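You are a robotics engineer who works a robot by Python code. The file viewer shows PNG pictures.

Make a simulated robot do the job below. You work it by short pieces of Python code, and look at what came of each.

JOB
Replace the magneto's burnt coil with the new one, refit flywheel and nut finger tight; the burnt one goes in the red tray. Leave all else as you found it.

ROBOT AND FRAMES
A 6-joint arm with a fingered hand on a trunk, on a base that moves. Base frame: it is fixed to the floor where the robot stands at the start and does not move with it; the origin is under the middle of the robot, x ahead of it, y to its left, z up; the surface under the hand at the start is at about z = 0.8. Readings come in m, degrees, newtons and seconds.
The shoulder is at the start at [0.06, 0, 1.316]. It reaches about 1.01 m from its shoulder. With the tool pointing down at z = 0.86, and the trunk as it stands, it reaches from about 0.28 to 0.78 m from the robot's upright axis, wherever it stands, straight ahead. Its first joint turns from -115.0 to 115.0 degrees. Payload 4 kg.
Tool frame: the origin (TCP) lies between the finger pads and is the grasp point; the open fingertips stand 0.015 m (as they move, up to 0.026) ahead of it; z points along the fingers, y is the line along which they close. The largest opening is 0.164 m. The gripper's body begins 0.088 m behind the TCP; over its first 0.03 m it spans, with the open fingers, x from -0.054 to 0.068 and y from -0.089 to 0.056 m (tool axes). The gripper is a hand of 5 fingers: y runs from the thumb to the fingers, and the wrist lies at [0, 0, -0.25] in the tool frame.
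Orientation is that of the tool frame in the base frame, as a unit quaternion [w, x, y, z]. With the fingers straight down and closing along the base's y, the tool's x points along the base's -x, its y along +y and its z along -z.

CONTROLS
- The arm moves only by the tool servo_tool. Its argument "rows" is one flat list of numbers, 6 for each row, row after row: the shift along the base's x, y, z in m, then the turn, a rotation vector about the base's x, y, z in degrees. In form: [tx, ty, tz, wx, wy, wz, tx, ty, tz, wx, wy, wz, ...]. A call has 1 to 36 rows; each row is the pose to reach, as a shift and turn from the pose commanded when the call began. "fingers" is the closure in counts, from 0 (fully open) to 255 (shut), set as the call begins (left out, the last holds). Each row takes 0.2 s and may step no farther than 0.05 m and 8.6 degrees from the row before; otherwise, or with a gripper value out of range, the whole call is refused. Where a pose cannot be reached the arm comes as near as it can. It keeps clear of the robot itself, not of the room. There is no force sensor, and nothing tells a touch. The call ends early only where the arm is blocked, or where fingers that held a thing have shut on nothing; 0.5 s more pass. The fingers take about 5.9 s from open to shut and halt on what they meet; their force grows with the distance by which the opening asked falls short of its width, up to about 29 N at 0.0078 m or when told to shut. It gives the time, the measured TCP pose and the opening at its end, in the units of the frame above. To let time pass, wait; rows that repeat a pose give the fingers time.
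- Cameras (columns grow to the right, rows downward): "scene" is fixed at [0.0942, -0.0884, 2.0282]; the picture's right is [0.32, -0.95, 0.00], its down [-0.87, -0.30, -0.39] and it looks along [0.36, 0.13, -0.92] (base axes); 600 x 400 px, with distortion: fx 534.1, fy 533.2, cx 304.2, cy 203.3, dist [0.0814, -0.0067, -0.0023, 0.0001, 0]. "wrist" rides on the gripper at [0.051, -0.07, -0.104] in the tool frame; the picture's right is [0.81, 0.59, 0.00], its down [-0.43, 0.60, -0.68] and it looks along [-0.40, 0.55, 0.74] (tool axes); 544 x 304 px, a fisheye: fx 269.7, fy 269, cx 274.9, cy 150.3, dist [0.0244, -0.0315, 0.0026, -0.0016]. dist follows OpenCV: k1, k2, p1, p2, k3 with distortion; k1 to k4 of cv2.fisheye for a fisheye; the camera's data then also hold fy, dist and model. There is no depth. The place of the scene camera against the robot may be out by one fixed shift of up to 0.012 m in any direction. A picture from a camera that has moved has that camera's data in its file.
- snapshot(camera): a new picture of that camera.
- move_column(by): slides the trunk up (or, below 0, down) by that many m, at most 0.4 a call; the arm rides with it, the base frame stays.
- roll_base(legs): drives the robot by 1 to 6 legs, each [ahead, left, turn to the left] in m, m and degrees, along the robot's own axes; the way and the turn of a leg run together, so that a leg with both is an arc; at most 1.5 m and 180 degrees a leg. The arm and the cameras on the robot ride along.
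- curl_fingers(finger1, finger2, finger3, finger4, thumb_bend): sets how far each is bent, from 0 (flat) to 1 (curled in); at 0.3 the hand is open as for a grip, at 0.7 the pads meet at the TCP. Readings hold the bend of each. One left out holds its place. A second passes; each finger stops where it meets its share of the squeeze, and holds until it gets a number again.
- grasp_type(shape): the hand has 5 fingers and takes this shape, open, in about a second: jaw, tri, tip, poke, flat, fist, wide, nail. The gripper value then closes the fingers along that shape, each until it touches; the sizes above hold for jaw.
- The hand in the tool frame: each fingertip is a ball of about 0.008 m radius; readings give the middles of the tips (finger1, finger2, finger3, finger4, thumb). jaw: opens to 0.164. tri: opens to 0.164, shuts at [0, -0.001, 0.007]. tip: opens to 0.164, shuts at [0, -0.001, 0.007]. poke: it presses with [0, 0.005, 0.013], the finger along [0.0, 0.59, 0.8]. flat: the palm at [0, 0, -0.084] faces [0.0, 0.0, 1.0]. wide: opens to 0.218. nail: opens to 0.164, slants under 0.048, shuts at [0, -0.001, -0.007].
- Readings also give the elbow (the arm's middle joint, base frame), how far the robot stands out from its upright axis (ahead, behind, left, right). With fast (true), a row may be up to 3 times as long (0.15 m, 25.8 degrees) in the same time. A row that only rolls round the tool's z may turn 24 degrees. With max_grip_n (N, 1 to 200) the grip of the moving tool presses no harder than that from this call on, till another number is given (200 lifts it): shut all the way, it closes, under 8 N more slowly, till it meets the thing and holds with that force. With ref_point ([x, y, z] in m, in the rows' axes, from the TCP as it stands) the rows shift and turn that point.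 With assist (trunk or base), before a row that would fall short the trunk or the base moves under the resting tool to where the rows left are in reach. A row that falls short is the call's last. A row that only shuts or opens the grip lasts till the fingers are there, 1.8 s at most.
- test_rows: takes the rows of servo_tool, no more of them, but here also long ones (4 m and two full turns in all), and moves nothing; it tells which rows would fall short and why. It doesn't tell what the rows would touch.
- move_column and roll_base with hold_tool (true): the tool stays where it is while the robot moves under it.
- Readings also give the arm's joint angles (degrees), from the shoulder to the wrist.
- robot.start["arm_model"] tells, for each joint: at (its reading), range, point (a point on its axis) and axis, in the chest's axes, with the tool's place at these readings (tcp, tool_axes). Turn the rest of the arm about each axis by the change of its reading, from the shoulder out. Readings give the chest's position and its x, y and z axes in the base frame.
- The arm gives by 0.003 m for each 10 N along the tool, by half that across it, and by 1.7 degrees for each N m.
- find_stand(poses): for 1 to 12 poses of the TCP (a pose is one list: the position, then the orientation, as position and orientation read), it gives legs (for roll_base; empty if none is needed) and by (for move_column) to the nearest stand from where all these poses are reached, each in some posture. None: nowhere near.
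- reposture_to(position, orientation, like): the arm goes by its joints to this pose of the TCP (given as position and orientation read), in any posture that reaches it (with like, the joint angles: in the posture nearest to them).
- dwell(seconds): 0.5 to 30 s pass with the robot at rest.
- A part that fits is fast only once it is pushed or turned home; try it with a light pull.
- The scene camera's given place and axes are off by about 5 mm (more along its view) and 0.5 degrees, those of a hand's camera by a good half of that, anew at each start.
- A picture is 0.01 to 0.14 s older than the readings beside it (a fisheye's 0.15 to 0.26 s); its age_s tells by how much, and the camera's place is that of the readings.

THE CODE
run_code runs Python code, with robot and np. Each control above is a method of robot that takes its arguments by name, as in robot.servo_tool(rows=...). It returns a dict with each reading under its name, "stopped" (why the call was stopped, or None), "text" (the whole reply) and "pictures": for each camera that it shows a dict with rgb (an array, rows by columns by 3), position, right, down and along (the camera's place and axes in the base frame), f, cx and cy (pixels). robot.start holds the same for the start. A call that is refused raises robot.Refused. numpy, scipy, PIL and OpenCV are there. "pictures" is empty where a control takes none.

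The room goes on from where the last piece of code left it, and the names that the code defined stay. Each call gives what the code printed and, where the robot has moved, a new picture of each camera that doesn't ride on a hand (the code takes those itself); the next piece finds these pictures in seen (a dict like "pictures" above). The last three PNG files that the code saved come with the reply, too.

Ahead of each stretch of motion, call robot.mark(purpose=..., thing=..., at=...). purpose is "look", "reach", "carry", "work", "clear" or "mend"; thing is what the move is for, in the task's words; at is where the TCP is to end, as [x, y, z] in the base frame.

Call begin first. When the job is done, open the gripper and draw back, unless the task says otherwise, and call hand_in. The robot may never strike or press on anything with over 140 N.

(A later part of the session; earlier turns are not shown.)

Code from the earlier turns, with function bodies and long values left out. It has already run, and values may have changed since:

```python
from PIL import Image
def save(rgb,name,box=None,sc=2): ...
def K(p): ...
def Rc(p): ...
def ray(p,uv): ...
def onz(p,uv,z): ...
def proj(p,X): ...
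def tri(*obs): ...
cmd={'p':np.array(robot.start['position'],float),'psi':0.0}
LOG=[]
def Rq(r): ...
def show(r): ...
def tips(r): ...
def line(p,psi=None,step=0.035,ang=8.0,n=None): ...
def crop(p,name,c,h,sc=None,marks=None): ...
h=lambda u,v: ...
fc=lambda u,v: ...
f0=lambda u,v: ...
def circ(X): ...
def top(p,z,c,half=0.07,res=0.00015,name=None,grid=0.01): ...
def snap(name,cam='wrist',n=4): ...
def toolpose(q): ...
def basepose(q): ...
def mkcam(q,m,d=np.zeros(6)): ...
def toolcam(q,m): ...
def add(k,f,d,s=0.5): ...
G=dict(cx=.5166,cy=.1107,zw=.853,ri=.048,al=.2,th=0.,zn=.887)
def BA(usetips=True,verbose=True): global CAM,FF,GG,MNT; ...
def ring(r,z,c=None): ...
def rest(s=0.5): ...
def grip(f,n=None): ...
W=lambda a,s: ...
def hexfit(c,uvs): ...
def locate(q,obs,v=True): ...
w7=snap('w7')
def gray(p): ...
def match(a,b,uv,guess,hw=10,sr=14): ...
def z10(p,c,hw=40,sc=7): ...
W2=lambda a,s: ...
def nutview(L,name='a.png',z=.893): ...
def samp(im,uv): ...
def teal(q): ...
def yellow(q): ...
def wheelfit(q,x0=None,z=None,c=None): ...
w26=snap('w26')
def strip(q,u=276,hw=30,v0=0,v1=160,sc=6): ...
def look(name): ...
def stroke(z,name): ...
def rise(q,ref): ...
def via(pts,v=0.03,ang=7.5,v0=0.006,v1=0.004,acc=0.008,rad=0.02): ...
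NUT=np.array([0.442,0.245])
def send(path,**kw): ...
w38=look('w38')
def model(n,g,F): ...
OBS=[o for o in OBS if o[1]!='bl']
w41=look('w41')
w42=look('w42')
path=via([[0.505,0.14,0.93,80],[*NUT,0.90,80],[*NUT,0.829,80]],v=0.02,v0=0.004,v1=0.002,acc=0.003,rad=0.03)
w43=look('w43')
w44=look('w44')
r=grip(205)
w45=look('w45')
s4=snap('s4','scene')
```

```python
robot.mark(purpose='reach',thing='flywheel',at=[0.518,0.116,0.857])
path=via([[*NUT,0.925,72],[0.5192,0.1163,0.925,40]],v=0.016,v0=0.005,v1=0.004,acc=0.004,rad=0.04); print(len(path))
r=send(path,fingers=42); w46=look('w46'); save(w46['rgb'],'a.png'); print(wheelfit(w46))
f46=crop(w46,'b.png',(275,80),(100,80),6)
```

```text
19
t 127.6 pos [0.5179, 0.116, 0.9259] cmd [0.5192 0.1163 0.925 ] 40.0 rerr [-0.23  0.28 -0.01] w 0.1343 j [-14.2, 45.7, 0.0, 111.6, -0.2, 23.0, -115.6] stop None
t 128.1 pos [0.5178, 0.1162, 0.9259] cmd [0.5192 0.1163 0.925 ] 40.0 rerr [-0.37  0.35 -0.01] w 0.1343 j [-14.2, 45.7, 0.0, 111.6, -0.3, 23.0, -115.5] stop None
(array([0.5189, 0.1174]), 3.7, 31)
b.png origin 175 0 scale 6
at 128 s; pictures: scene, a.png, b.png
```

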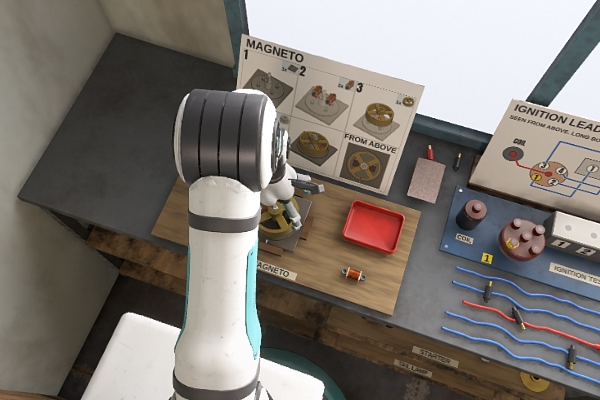

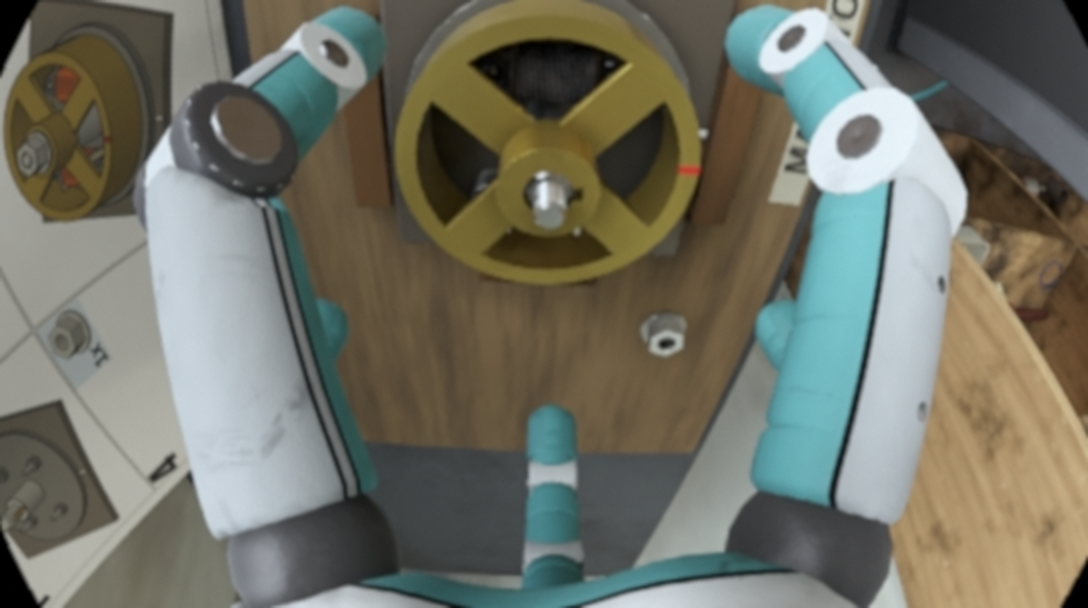

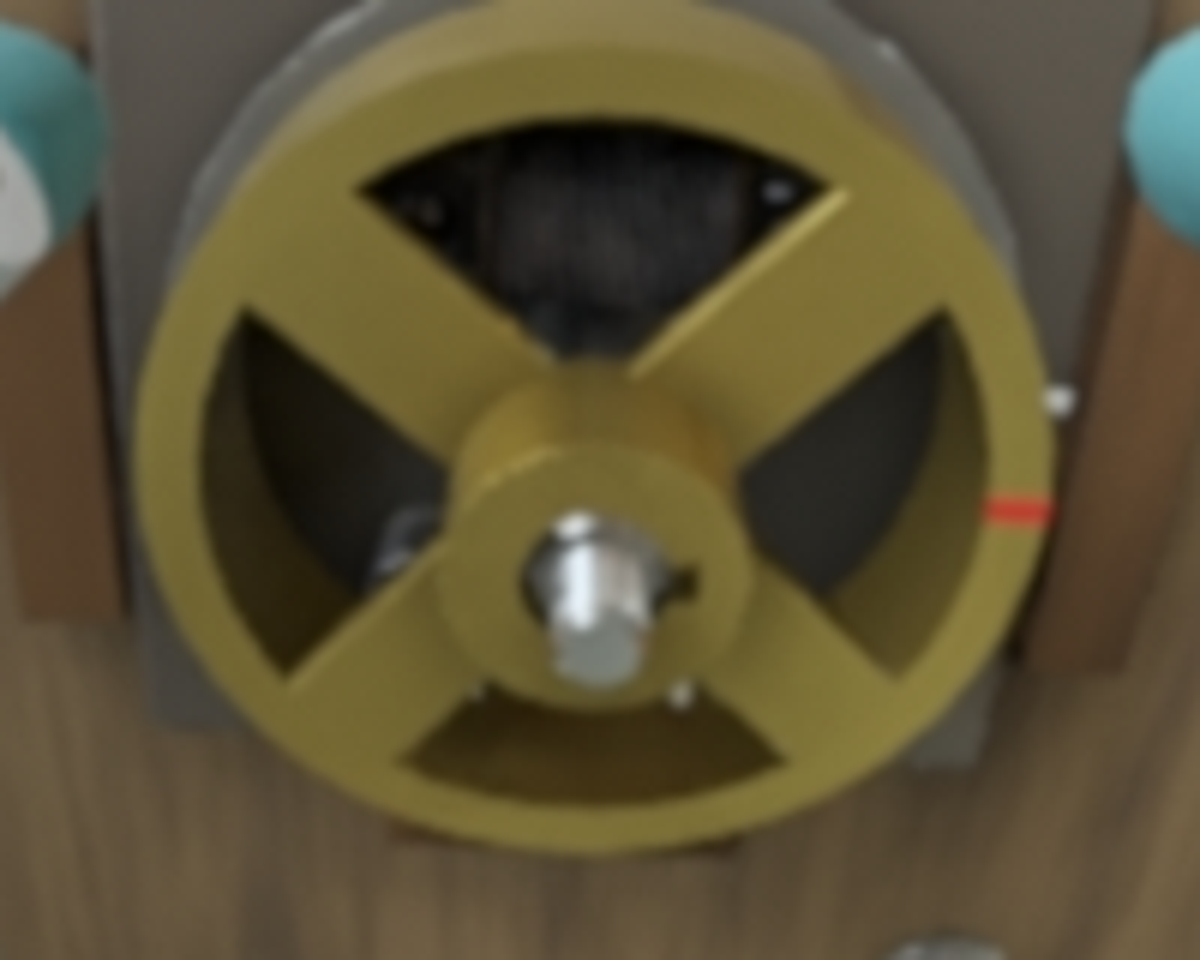

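```python
r=send(via([[0.5197,0.1167,0.857,40]],v=0.016,v0=0.006,v1=0.003,acc=0.004),fingers=52); w47=look('w47'); print(wheelfit(w47))
r=grip(255,20); w48=look('w48'); print(LOG[-1][1]['fingertips'],wheelfit(w48))
save(w47['rgb'],'a.png');save(w48['rgb'],'b.png')
```

```text
t 130.2 pos [0.5185, 0.1174, 0.8579] cmd [0.5197 0.1167 0.857 ] 40.0 rerr [-0.37  0.35 -0.01] w 0.1287 j [-14.4, 55.8, 0.0, 106.7, -0.3, 17.9, -115.3] stop None
t 130.7 pos [0.5184, 0.1173, 0.858] cmd [0.5197 0.1167 0.857 ] 40.0 rerr [-0.37  0.35 -0.01] w 0.1287 j [-14.4, 55.8, 0.0, 106.7, -0.3, 17.9, -115.3] stop None
(array([0.5183, 0.1167]), 3.9, 34)
t 133.3 pos [0.5184, 0.117, 0.8577] cmd [0.5197 0.1167 0.857 ] 40.0 rerr [-0.23  0.28 -0.01] w 0.1039 j [-14.3, 55.8, 0.0, 106.7, -0.3, 17.8, -115.5] stop None
[[0.0569, -0.0194, 0.0063], [0.0343, 0.0476, 0.0071], [-0.0346, 0.0482, 0.007], [-0.0567, -0.0186, 0.0071], [0.0006, -0.0595, 0.0067]] [0.45, 0.45, 0.45, 0.45, 0.45]
t 133.8 pos [0.5184, 0.117, 0.8577] cmd [0.5197 0.1167 0.857 ] 40.0 rerr [-0.23  0.28 -0.01] w 0.1039 j [-14.3, 55.8, 0.0, 106.7, -0.3, 17.8, -115.5] stop None
[[0.0569, -0.0194, 0.0063], [0.0343, 0.0476, 0.0071], [-0.0346, 0.0482, 0.007], [-0.0567, -0.0186, 0.0071], [0.0006, -0.0595, 0.0067]] (array([0.5184, 0.1167]), 3.9, 34)
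at 134 s; pictures: scene, a.png, b.png
```

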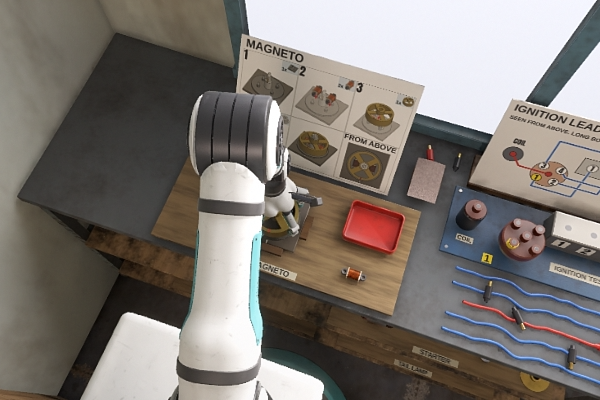

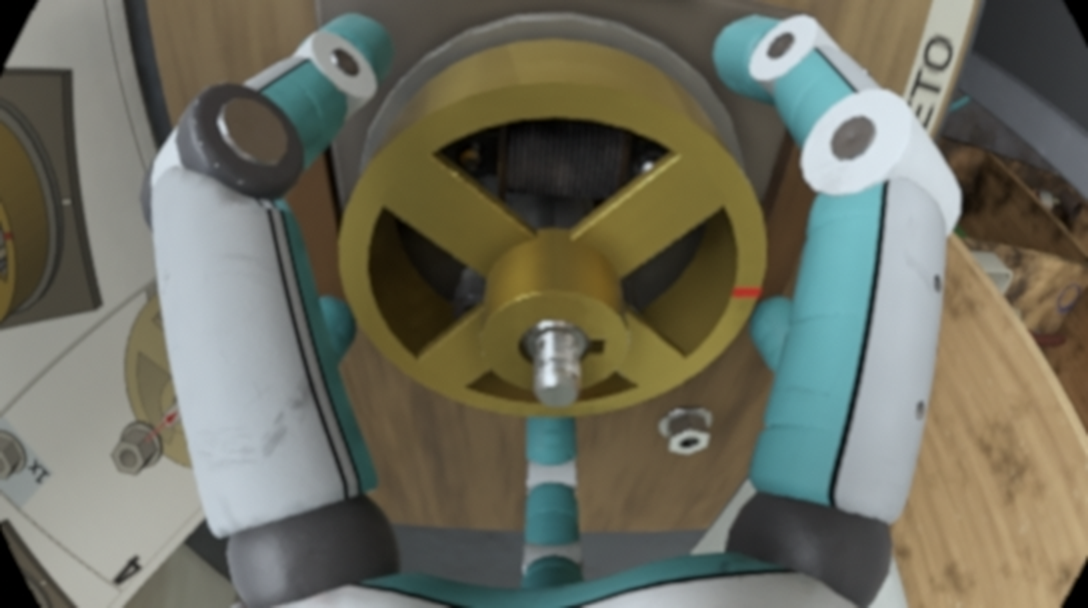

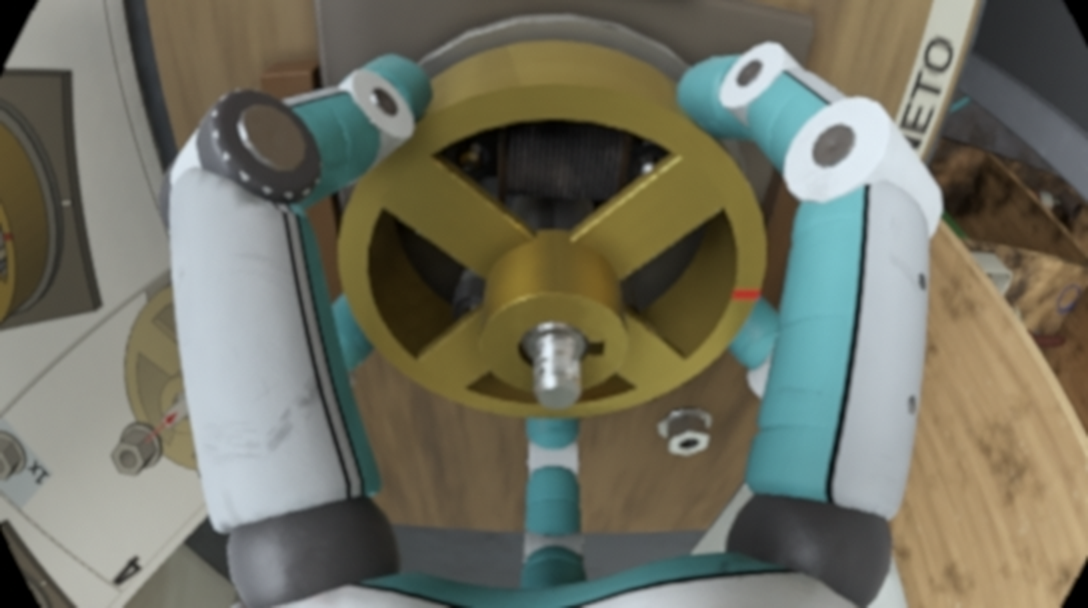

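```python
robot.mark(purpose='work',thing='flywheel',at=[0.518,0.117,0.945])
r=send(line([0.5197,0.1167,0.869],38,n=6)); w49=look('w49'); print(LOG[-1][1]['fingertips'])
save(w49['rgb'],'a.png')
```

```text
t 135.3 pos [0.5166, 0.118, 0.8667] cmd [0.5197 0.1167 0.869 ] 38.0 rerr [-0.4   0.1  -0.08] w 0.104 j [-14.4, 54.2, 0.0, 107.8, -0.8, 18.1, -112.8] stop None
t 135.8 pos [0.5166, 0.118, 0.8667] cmd [0.5197 0.1167 0.869 ] 38.0 rerr [-0.37  0.36 -0.08] w 0.104 j [-14.4, 54.2, 0.0, 107.8, -0.8, 18.2, -112.8] stop None
[[0.0569, -0.0194, 0.0063], [0.0344, 0.0479, 0.0072], [-0.034, 0.0479, 0.0066], [-0.0573, -0.0188, 0.0075], [-0.0002, -0.0616, 0.0072]]
at 136 s; pictures: scene, a.png
```

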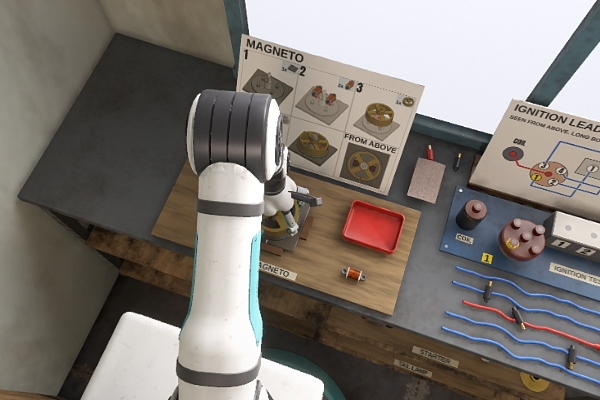

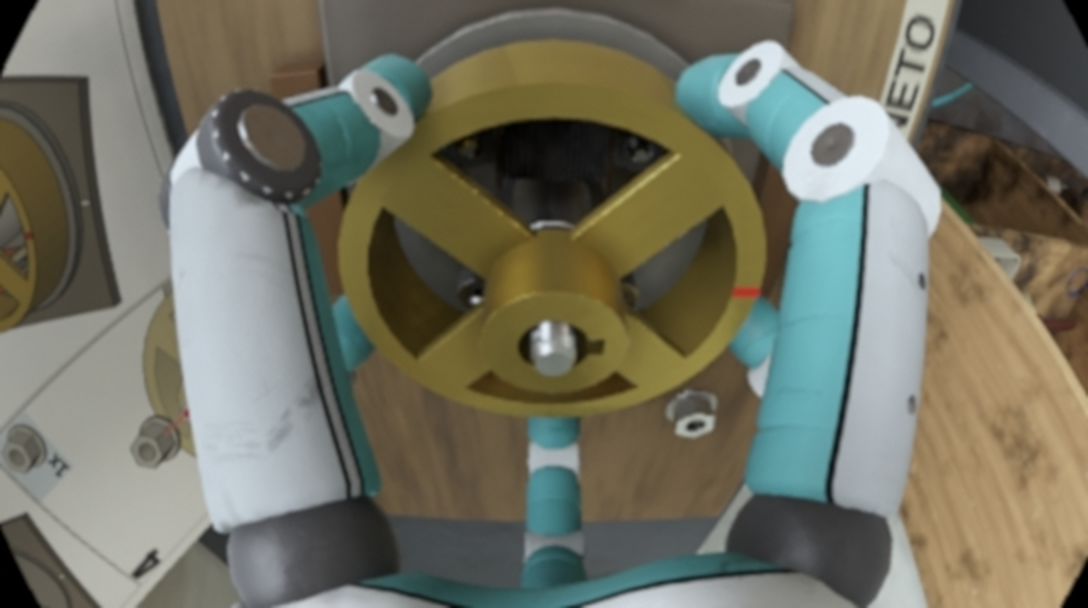

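```python
c48=mkcam(w48,MNT)
for z in (.82,.824,.828,.832): print(z,circ(np.array([onz(c48,h(*uv),z) for uv in [(438,76),(490,50),(553,40),(620,51),(675,80)]])), np.linalg.norm(onz(c48,h(553,40),z)[:2]-[.5184,.1167]))
print(circ(np.array([onz(c48,h(*uv),GG['zw']) for uv in [(338,255),(553,84),(767,260),(553,418),(400,365),(700,372)]])))
r=send(line([0.5200,0.1165,0.902],37,n=8)); w50=look('w50'); save(w50['rgb'],'a.png')
```

```text
0.82 (array([0.5173, 0.1228]), np.float64(0.0583), np.float64(3e-05)) 0.05221609437794865
0.824 (array([0.5175, 0.1201]), np.float64(0.0567), np.float64(3e-05)) 0.05329680339079105
0.828 (array([0.5178, 0.1174]), np.float64(0.0551), np.float64(3e-05)) 0.054377551670668954
0.832 (array([0.518 , 0.1146]), np.float64(0.0534), np.float64(3e-05)) 0.05545833692192495
(array([0.5178, 0.1167]), np.float64(0.0547), np.float64(0.00046))
t 137.8 pos [0.5184, 0.1162, 0.9033] cmd [0.52   0.1165 0.902 ] 37.0 rerr [-0.33  0.25 -0.17] w 0.104 j [-14.4, 49.0, 0.0, 110.1, -0.9, 21.1, -111.7] stop None
t 138.3 pos [0.5184, 0.1162, 0.903] cmd [0.52   0.1165 0.902 ] 37.0 rerr [-0.47  0.33 -0.02] w 0.104 j [-14.4, 49.1, 0.0, 110.1, -0.9, 21.2, -111.8] stop None
at 138 s; pictures: scene, a.png
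```

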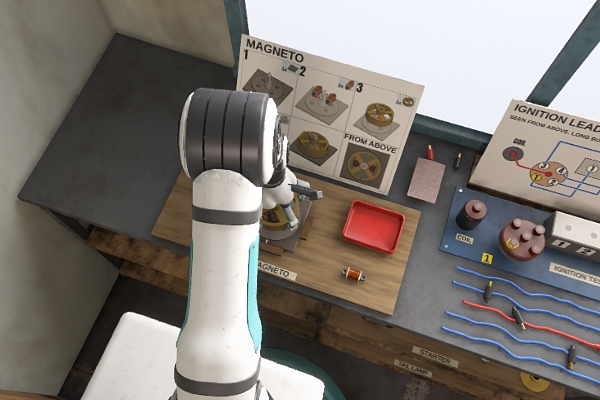

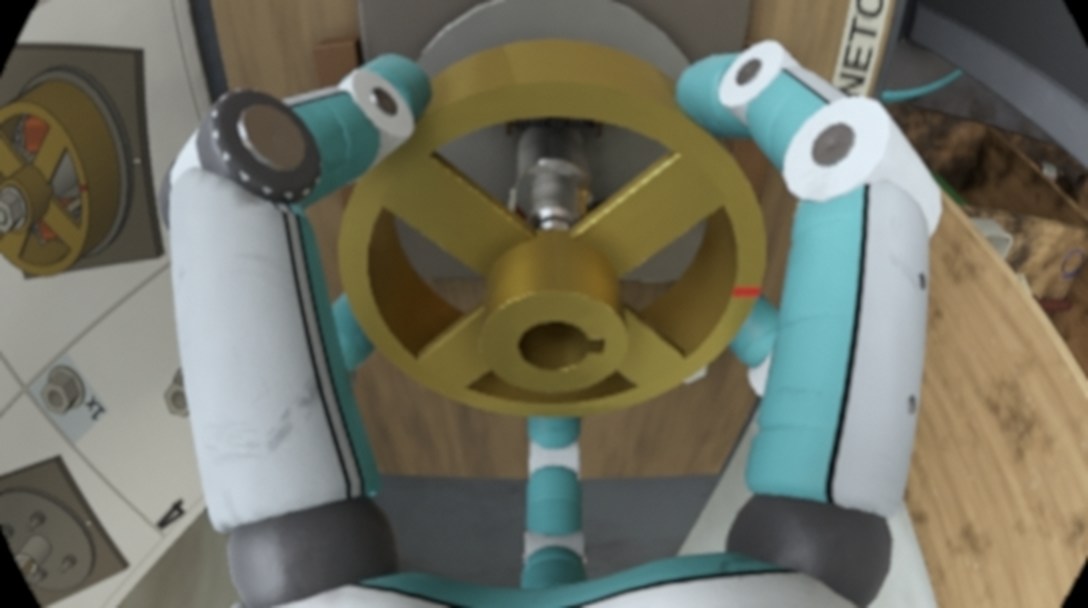

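```python
FW=np.array([0.54,0.315])
robot.mark(purpose='carry',thing='flywheel',at=[0.539,0.315,0.841])
path=via([[0.52,0.1165,0.95,37],[*FW,0.95,37],[*FW,0.840,37]],v=0.026,v0=0.005,v1=0.002,acc=0.004,rad=0.02); print(len(path))
r=send(path); print(r['fingertips']); w51=look('w51'); save(w51['rgb'],'a.png')
s5=snap('s5','scene',8); fs5=crop(s5,'c.png',(275,218),(40,40),12)
```

```text
22
t 143.1 pos [0.5402, 0.3155, 0.8414] cmd [0.54  0.315 0.84 ] 37.0 rerr [-0.07  0.22 -0.02] w 0.104 j [-33.2, 65.7, 0.0, 84.8, 0.1, 29.5, -93.9] stop None
[[0.0568, -0.0185, 0.0072], [0.0344, 0.0479, 0.0072], [-0.034, 0.0479, 0.0066], [-0.0573, -0.0188, 0.0075], [-0.0002, -0.0616, 0.0072]]
t 143.6 pos [0.5406, 0.3152, 0.8413] cmd [0.54  0.315 0.84 ] 37.0 rerr [-0.18  0.18 -0.06] w 0.104 j [-33.2, 65.8, 0.0, 84.7, 0.1, 29.6, -93.8] stop None
c.png origin 235 178 scale 12
at 144 s; pictures: scene, a.png, c.png
```

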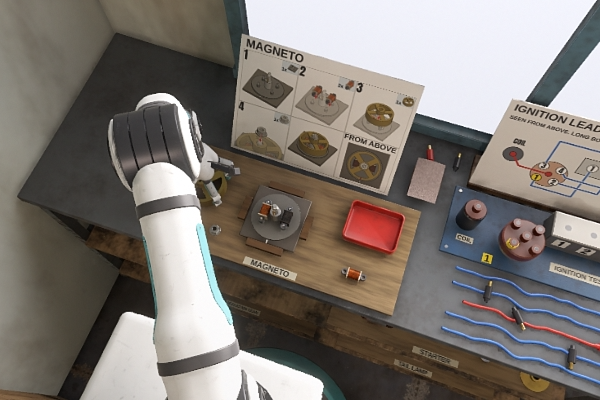

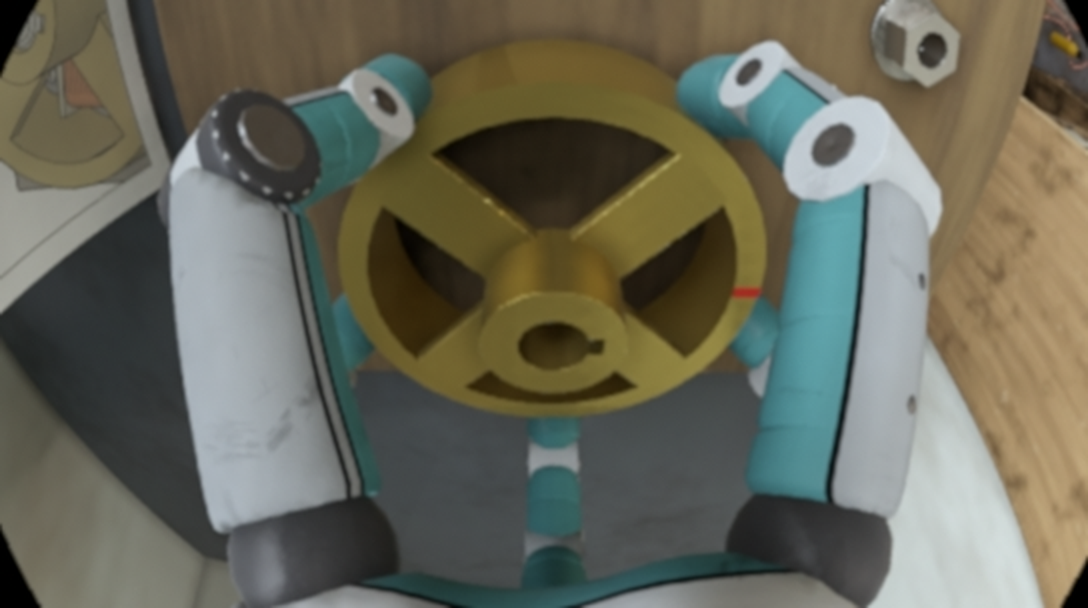

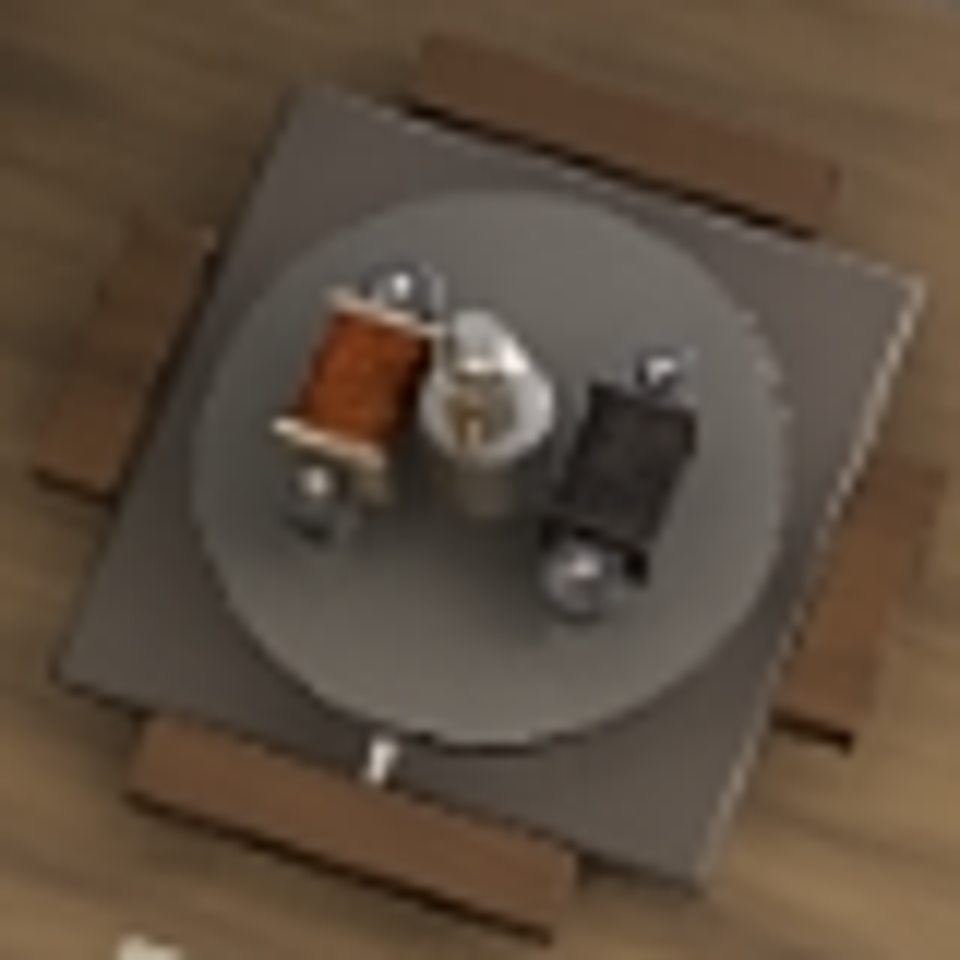

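```python
robot.mark(purpose='clear',thing='flywheel',at=[0.54,0.315,0.92])
r=grip(52); w52=snap('w52')
robot.mark(purpose='reach',thing='burnt coil',at=[0.514,0.089,0.845])
path=via([[*FW,0.935,40],[0.517,0.125,0.935,80]],v=0.03,v0=0.006,v1=0.005,acc=0.005,rad=0.03); print(len(path))
r=send(path,fingers=110); w53=look('w53'); save(w53['rgb'],'a.png')
def gam(p,g=.6): q=dict(p); q['rgb']=255*(np.clip(p['rgb'],0,255)/255)**g; return q
f53=crop(gam(w53),'b.png',(275,65),(80,65),7)
Image.fromarray(np.hstack([z10(gam(w26),(515,28),28,8),z10(gam(w7),(72,143),28,8),z10(gam(w38),(503,28),28,8)])).save('c.png')
```

```text
t 145.1 pos [0.5406, 0.3158, 0.841] cmd [0.54  0.315 0.84 ] 37.0 rerr [-0.07  0.22 -0.02] w 0.1296 j [-33.2, 65.9, 0.0, 84.5, 0.2, 29.5, -93.9] stop None
[[0.0703, -0.0233, 0.0069], [0.0427, 0.0594, 0.0064], [-0.0434, 0.0589, 0.0068], [-0.0702, -0.0231, 0.0064], [0.0, -0.0727, 0.0073]] [0.38, 0.38, 0.38, 0.38, 0.39]
16
t 148.6 pos [0.5165, 0.1245, 0.9351] cmd [0.517 0.125 0.935] 80.0 rerr [-0.32  0.03  0.1 ] w 0.0923 j [-15.4, 44.3, 0.0, 112.2, -0.5, 23.6, -154.2] stop None
t 149.1 pos [0.516, 0.1244, 0.935] cmd [0.517 0.125 0.935] 80.0 rerr [-0.31  0.19  0.1 ] w 0.0923 j [-15.4, 44.2, 0.0, 112.3, -0.6, 23.6, -154.1] stop None
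b.png origin 195 0 scale 7
at 149 s; pictures: scene, a.png, b.png, c.png
```

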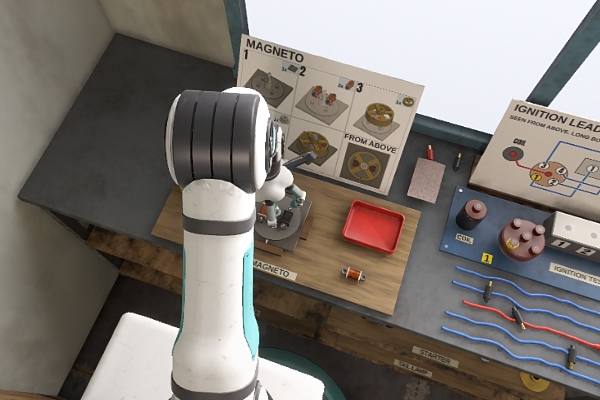

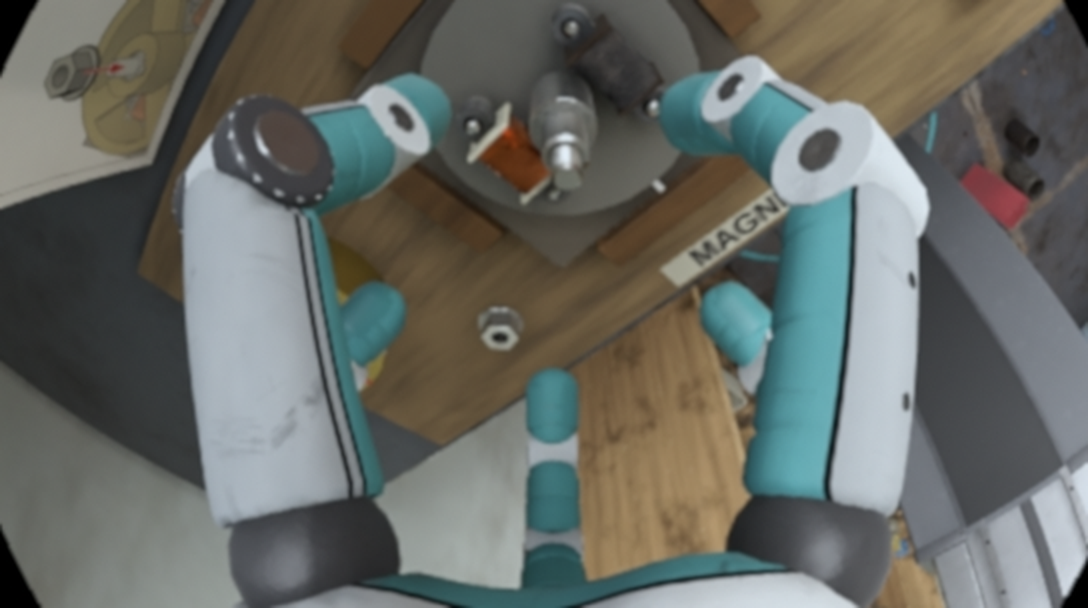

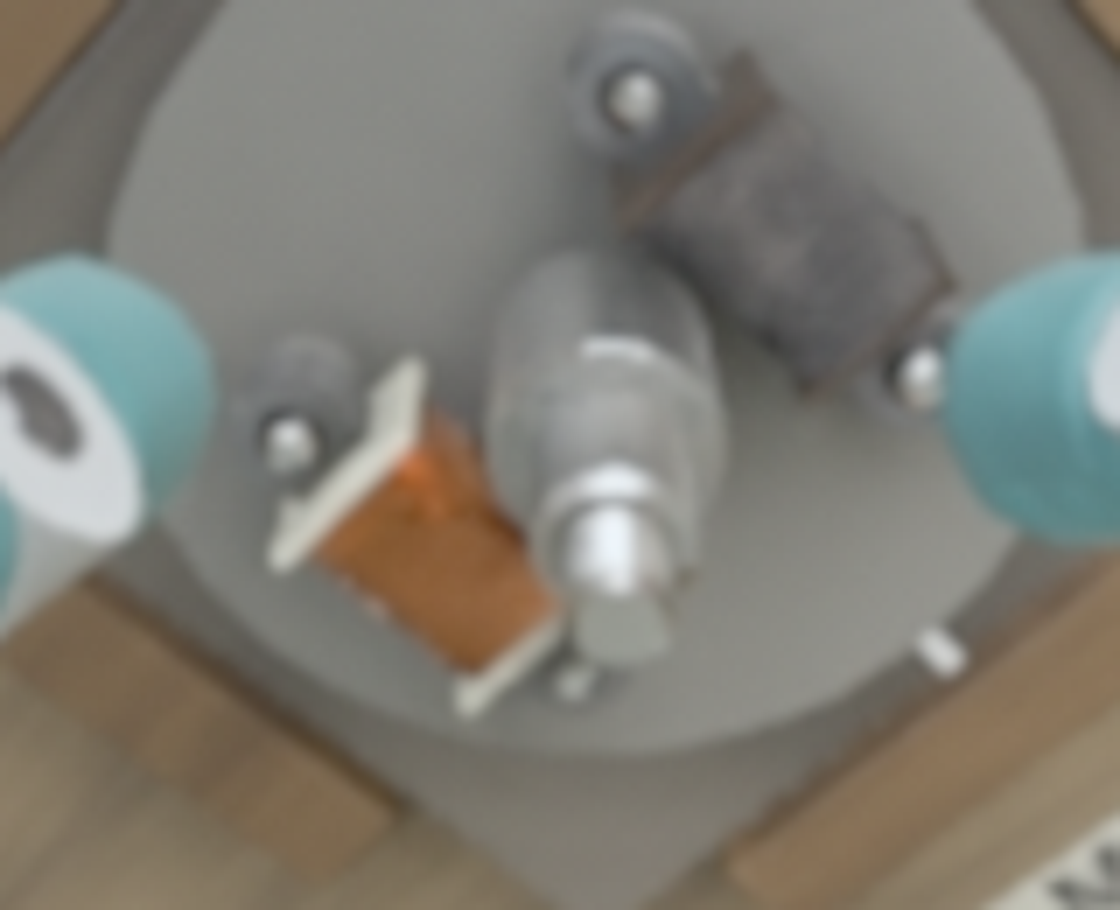

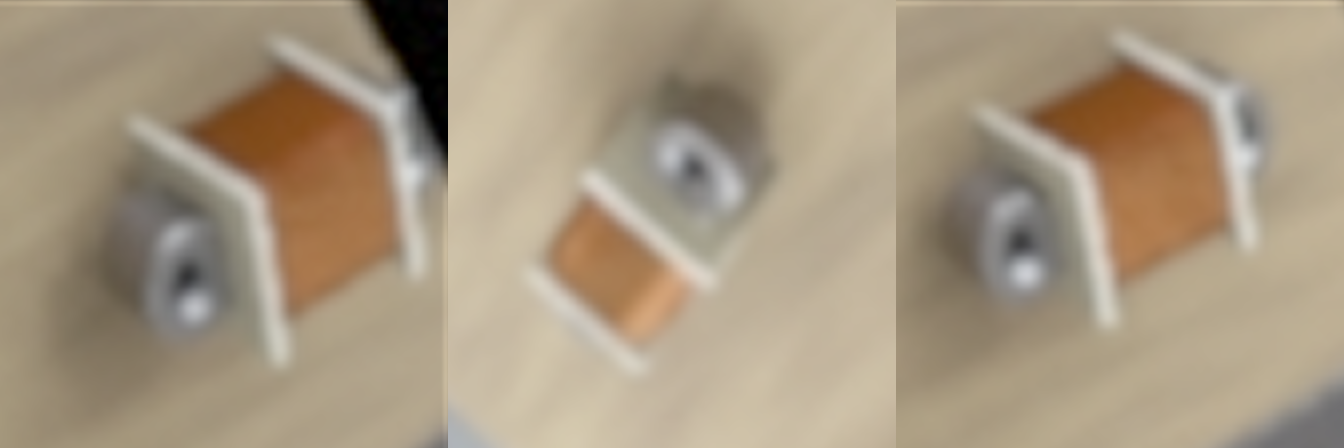

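```python
def B(r): return float(np.clip(0.7-(r-0.008)/0.205,0,1))
def curl(**kw):
    r=robot.curl_fingers(**kw); LOG.append((dict(cmd),r)); show(r); print(r['fingertips'],r['bend']); return r
r=curl(finger1=0.12,finger4=0.12,finger2=B(.036),finger3=B(.036),thumb_bend=B(.052))
r=send(via([[0.515,0.089,0.895,90]],v=0.016,v0=0.006,v1=0.004,acc=0.004)); w54=look('w54'); save(w54['rgb'],'a.png'); print(LOG[-1][1]['fingertips'])
f54=crop(gam(w54),'b.png',(270,85),(75,65),7)
```

```text
t 150.4 pos [0.5164, 0.1242, 0.935] cmd [0.517 0.125 0.935] 80.0 rerr [-0.31  0.19  0.1 ] w 0.0799 j [-15.3, 44.3, 0.0, 112.2, -0.6, 23.6, -154.1] stop None
[[0.0914, -0.0299, 0.0006], [0.021, 0.0284, 0.0076], [-0.0209, 0.0299, 0.0069], [-0.0908, -0.0294, -0.0007], [-0.0001, -0.0532, 0.0077]] [0.26, 0.56, 0.56, 0.26, 0.48]
t 152.2 pos [0.5135, 0.088, 0.8965] cmd [0.515 0.089 0.895] 90.0 rerr [-0.49  0.16 -0.16] w 0.0936 j [-11.1, 49.4, 0.0, 111.7, -0.9, 19.1, -167.9] stop None
t 152.7 pos [0.5134, 0.0882, 0.8966] cmd [0.515 0.089 0.895] 90.0 rerr [-0.49  0.16 -0.16] w 0.0936 j [-11.1, 49.4, 0.0, 111.7, -1.0, 19.1, -167.7] stop None
[[0.1052, -0.0338, -0.0061], [0.021, 0.0284, 0.0076], [-0.0209, 0.0299, 0.0069], [-0.1051, -0.034, -0.0076], [-0.0001, -0.0532, 0.0077]]
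b.png origin 195 20 scale 7
at 153 s; pictures: scene, a.png, b.png
```

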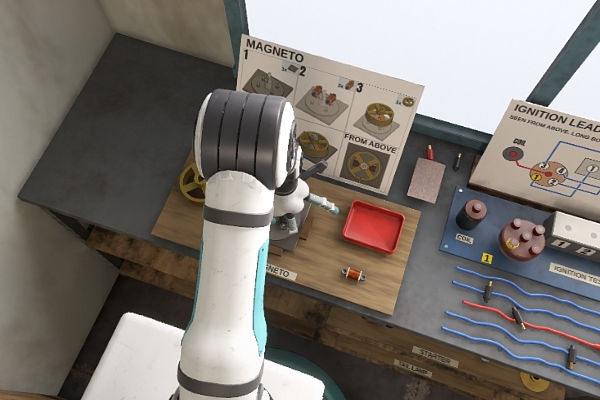

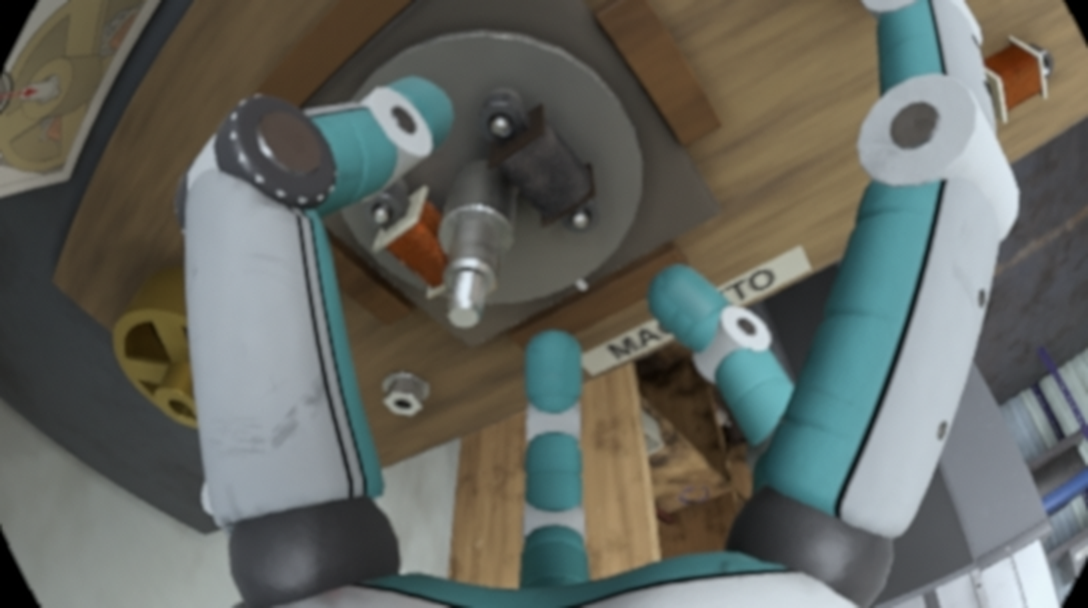

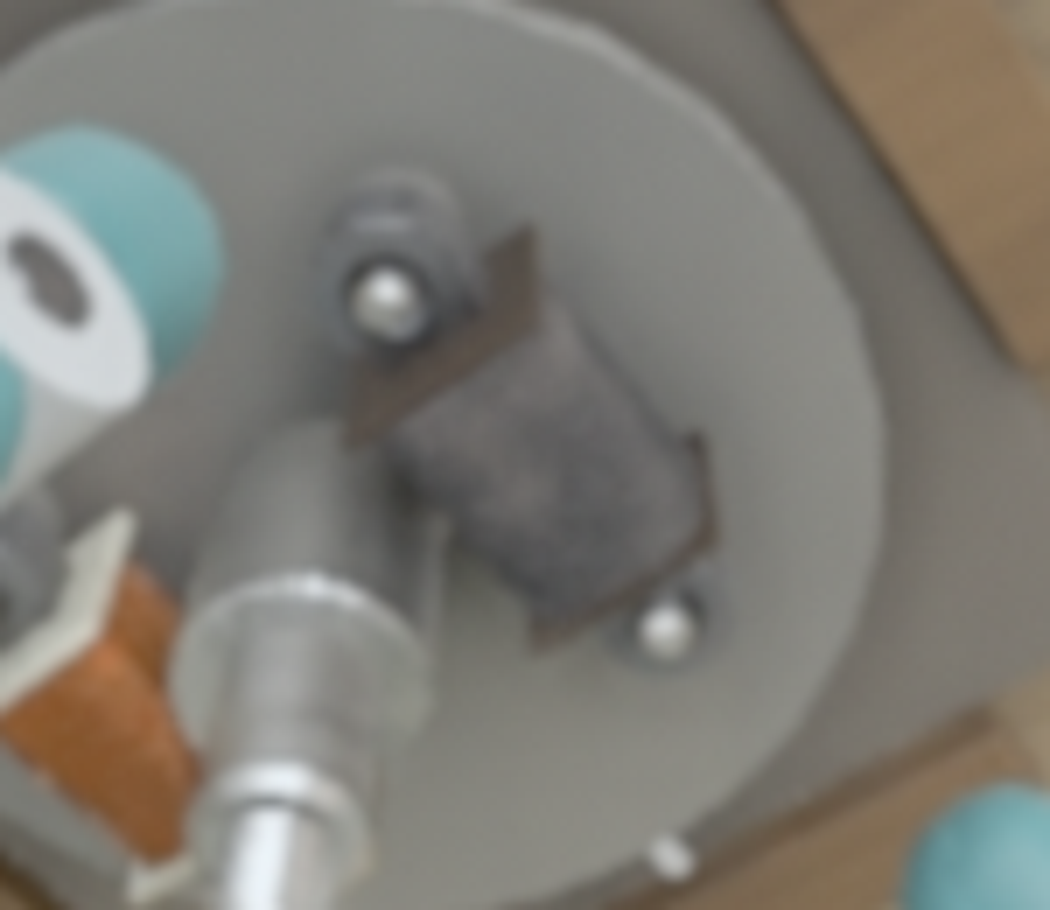

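```python
_m3=model
def rz(a,v): return np.array([np.cos(a)*v[0]-np.sin(a)*v[1],np.sin(a)*v[0]+np.cos(a)*v[1]])
def model(n,g,F):
    if isinstance(n,str): return F[n]
    S=lambda x,y,z: np.r_[np.array([g['cx3'],g['cy3']])+rz(g['sth'],(x,y)),z]
    N=lambda x,y,z: np.r_[np.array([g['nx'],g['ny']])+rz(g['nth'],(x,y)),z]
    if n[0]=='pin': return S(n[1]*g['px'],n[2]*g['py'],g['zp'])
    if n[0]=='tip': return S(0,0,g['zn'])
    if n[0]=='fl': return S(n[1]*g['fl'],n[2]*g['py']+n[3]*g['fw'],g['zf']-n[4]*g['fh'])
    if n[0]=='mark': return S(-g['mr'],0,g['zm'])
    if n[0]=='nfl': return N(n[2]*g['fw'],n[1]*g['fl'],g['nz']-n[3]*g['fh'])
    if n[0]=='neye': return N(0,n[1]*g['px'],g['nz']-g['de'])
    return _m3(n,g,F)
G.update(sth=0,px=.0225,py=.028,zp=.843,fl=.0135,fw=.011,zf=.846,fh=.022,mr=.064,zm=.818,nx=.441,ny=-.104,nz=.835,nth=0,de=.006)
add('w53',f53,{('pin',1,-1):(635,97),('pin',-1,-1):(920,377),('pin',1,1):(289,444),('pin',-1,1):(574,684),('tip',):(621,628),('mark',):(942,651),('fl',1,1,-1,0):(411,436),('fl',1,1,1,0):(276,563),('fl',1,1,-1,1):(417,362),('fl',-1,1,1,0):(463,710)})
add('w54',f54,{('pin',1,-1):(386,301),('pin',-1,-1):(667,628),('mark',):(672,858),('fl',1,1,-1,1):(126,513),('fl',1,1,-1,0):(97,632),('fl',-1,1,1,0):(133,893),('fl',1,-1,-1,1):(528,225),('fl',1,-1,1,0):(347,438),('fl',-1,-1,-1,1):(700,432),('fl',-1,-1,-1,0):(713,535),('fl',-1,-1,1,0):(535,650)})
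add('w54',h,{('tip',):(464,315),('pin',1,1):(381,213),('fl',1,1,1,0):(375,248),'lab1':(811,273),('nfl',-1,-1,0):(1046,97),('nfl',-1,1,1):(1010,38),('nfl',1,-1,0):(1003,121)},.7)
add('w46',f46,{('tip',):(598,652),('win3',315,-1):(353,190),('win3',315,1):(245,303),('win3',225,-1):(946,303),('win3',135,1):(897,683),('win3',135,-1):(790,763),('win3',45,1):(395,763)})
add('w47',h,{('tip',):(557,389),('win3',315,-1):(435,153),('win3',315,1):(385,206),('win3',225,-1):(723,206),('win3',135,1):(686,358),('win3',135,-1):(638,386),('win3',45,1):(466,386)},.7)
zz=lambda c,off:(lambda u,v:(c[0]-28+(u-off)/8,c[1]-28+v/8))
add('w7',zz((72,143),448),{('nfl',1,-1,0):(584,175),('nfl',1,1,0):(714,283),('nfl',-1,-1,0):(530,270),('nfl',-1,1,0):(644,371),('neye',1):(697,170)})
add('w38',zz((503,28),896),{('nfl',1,1,1):(980,110),('nfl',1,1,0):(1082,165),('nfl',1,-1,0):(1108,327),('nfl',-1,1,1):(1116,36),('nfl',-1,1,0):(1222,98),('nfl',-1,-1,0):(1249,248),('neye',1):(1020,245)})
add('w1',fc,{('nfl',1,-1,0):(552,195),('nfl',1,1,0):(677,427),('nfl',-1,-1,0):(252,342),('nfl',-1,1,0):(376,566),('neye',1):(700,250),('neye',-1):(240,472)})
print([ (n,onz(CAM['w7'],uv,.835).round(3)) for k,n,uv,s in OBS if k=='w7' and n[0]=='nfl'])
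```

```text
[(('nfl', 1, -1, 0), array([ 0.43 , -0.091,  0.835])), (('nfl', 1, 1, 0), array([ 0.454, -0.09 ,  0.835])), (('nfl', -1, -1, 0), array([ 0.431, -0.119,  0.835])), (('nfl', -1, 1, 0), array([ 0.454, -0.12 ,  0.835]))]
at 153 s; pictures: none, as the robot has not moved
```

```python
OBS=[o for o in OBS if not(o[1]=='lab1' and o[0] in('w2','w3'))]
import time; t0=time.time(); BA(True); print(time.time()-t0)
```

```text
cost 126.4 n 242 mount mm [ 1.2 -4.5 -2. ] [-0.33  0.12 -0.1 ] sd [0.5 0.5 0.6]
{'cx': (0.5175, 0.0004), 'cy': (0.116, 0.0004), 'zw': (0.8612, 0.0007), 'ri': (0.047, 0.0002), 'al': (0.1958, 0.0014), 'th': (-0.0061, 0.0037), 'zn': (0.8933, 0.0007), 'hth': (-0.0614, 0.0081), 'hr': (0.0109, 0.0001), 'ht': (0.8935, 0.0007), 'hb': (0.8833, 0.0007), 'th2': (0.0495, 0.0046), 'hth2': (-0.0616, 0.0148), 'th3': (0.0633, 0.0031), 'cx3': (0.5177, 0.0004), 'cy3': (0.1167, 0.0004), 'sth': (-0.0004, 0.0039), 'px': (0.0226, 0.0002), 'py': (0.0276, 0.0002), 'zp': (0.843, 0.0009), 'fl': (0.0145, 0.0001), 'fw': (0.0111, 0.0001), 'zf': (0.8464, 0.0009), 'fh': (0.0214, 0.0004), 'mr': (0.0668, 0.0009), 'zm': (0.8182, 0.0016), 'nx': (0.4416, 0.0005), 'ny': (-0.1038, 0.0007), 'nz': (0.8336, 0.0009), 'nth': (-0.0023, 0.008), 'de': (0.0068, 0.0005)}
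{'bf': [0.6468, -0.2124, 0.8146], 'eL': [0.4407, -0.0808, 0.8303], 'eR': [0.4414, -0.1262, 0.8287], 'lab1': [0.3862, 0.0228, 0.8139], 'pc': [0.5854, 0.0469, 0.819]}
w0 tcp-cmd [-1.   0.  -0.5]
w1 tcp-cmd [-1.9  0.1  0.4]
w2 tcp-cmd [-1.1  1.1  0.4]
w3 tcp-cmd [-1.8 -0.4  1.4]
w37 tcp-cmd [-1.1  0.1  0.1]
w38 tcp-cmd [-1.8 -0.4 -0.4]
w4 tcp-cmd [-1.5 -0.3  0.7]
w46 tcp-cmd [-2.4 -0.6 -0.1]
w47 tcp-cmd [-2.  -0.1  0.6]
w53 tcp-cmd [-0.7 -0.1 -0.9]
w54 tcp-cmd [-0.7 -1.1  0.5]
w7 tcp-cmd [-3.9 -0.4  0.5]
big [('w3', ('win', 45, -1), array([-3.4, -0. ])), ('w0', ('ax', 'zn'), array([-0. ,  2.2])), ('w0', ('win', 225, 1), array([ 2.6, -0.6])), ('w3', ('hex', 34, 'ht'), array([ 0.1, -2.2])), ('w3', ('hex', -146, 'ht'), array([ 2.3, -1.9])), ('w3', ('hex', 154, 'ht'), array([2.9, 1.2])), ('w2', ('hex', 94, 'ht'), array([ 3.2, -0.2])), ('w2', ('hex', 34, 'ht'), array([2.9, 1.5])), ('w2', ('hex', 154, 'ht'), array([ 0.8, -2.5])), ('w53', ('pin', -1, 1), array([ 0.4, -2.3])), ('w54', ('fl', 1, 1, -1, 0), array([-1.4, -2.5])), ('w54', ('fl', 1, -1, -1, 1), array([ 2.3, -0.2]))]
[-2.9  0.9 -1.1  2.4  4.   1.2 -1.  -0.9 -1.4 -1.2 -1.7  0.6  0.8 -2.1
 -0.8 -0.2  1.2  2.1  0.5 -1.7]
9.050666809082031
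at 153 s; pictures: none, as the robot has not moved
```

```python
robot.mark(purpose='reach',thing='burnt coil',at=[0.5137,0.089,0.842])
r=send(via([[0.515,0.0897,0.8412,90]],v=0.013,v0=0.005,v1=0.002,acc=0.003)); w55=look('w55'); c55=mkcam(w55,MNT); print(c55['t'])
M=lambda *n:model(n,GG,FF)
keys=[('pin',1,-1),('pin',-1,-1),('tip',),('pin',1,1)]+[('fl',a,-1,b,0) for a in(1,-1) for b in(1,-1)]
f55=crop(gam(w55),'b.png',(265,135),(90,80),6,marks=proj(c55,[M(*k) for k in keys]))
```

```text
t 154.8 pos [0.5126, 0.0894, 0.8433] cmd [0.515  0.0897 0.8412] 90.0 rerr [-0.41  0.24 -0.16] w 0.0936 j [-11.3, 57.4, 0.0, 107.5, -1.1, 15.3, -167.5] stop None
t 155.3 pos [0.513, 0.0892, 0.8432] cmd [0.515  0.0897 0.8412] 90.0 rerr [-0.41  0.24 -0.16] w 0.0936 j [-11.2, 57.4, 0.0, 107.5, -1.2, 15.3, -167.4] stop None
[0.51258505 0.08892881 0.84219524]
b.png origin 175 55 scale 6
at 155 s; pictures: scene, b.png
```

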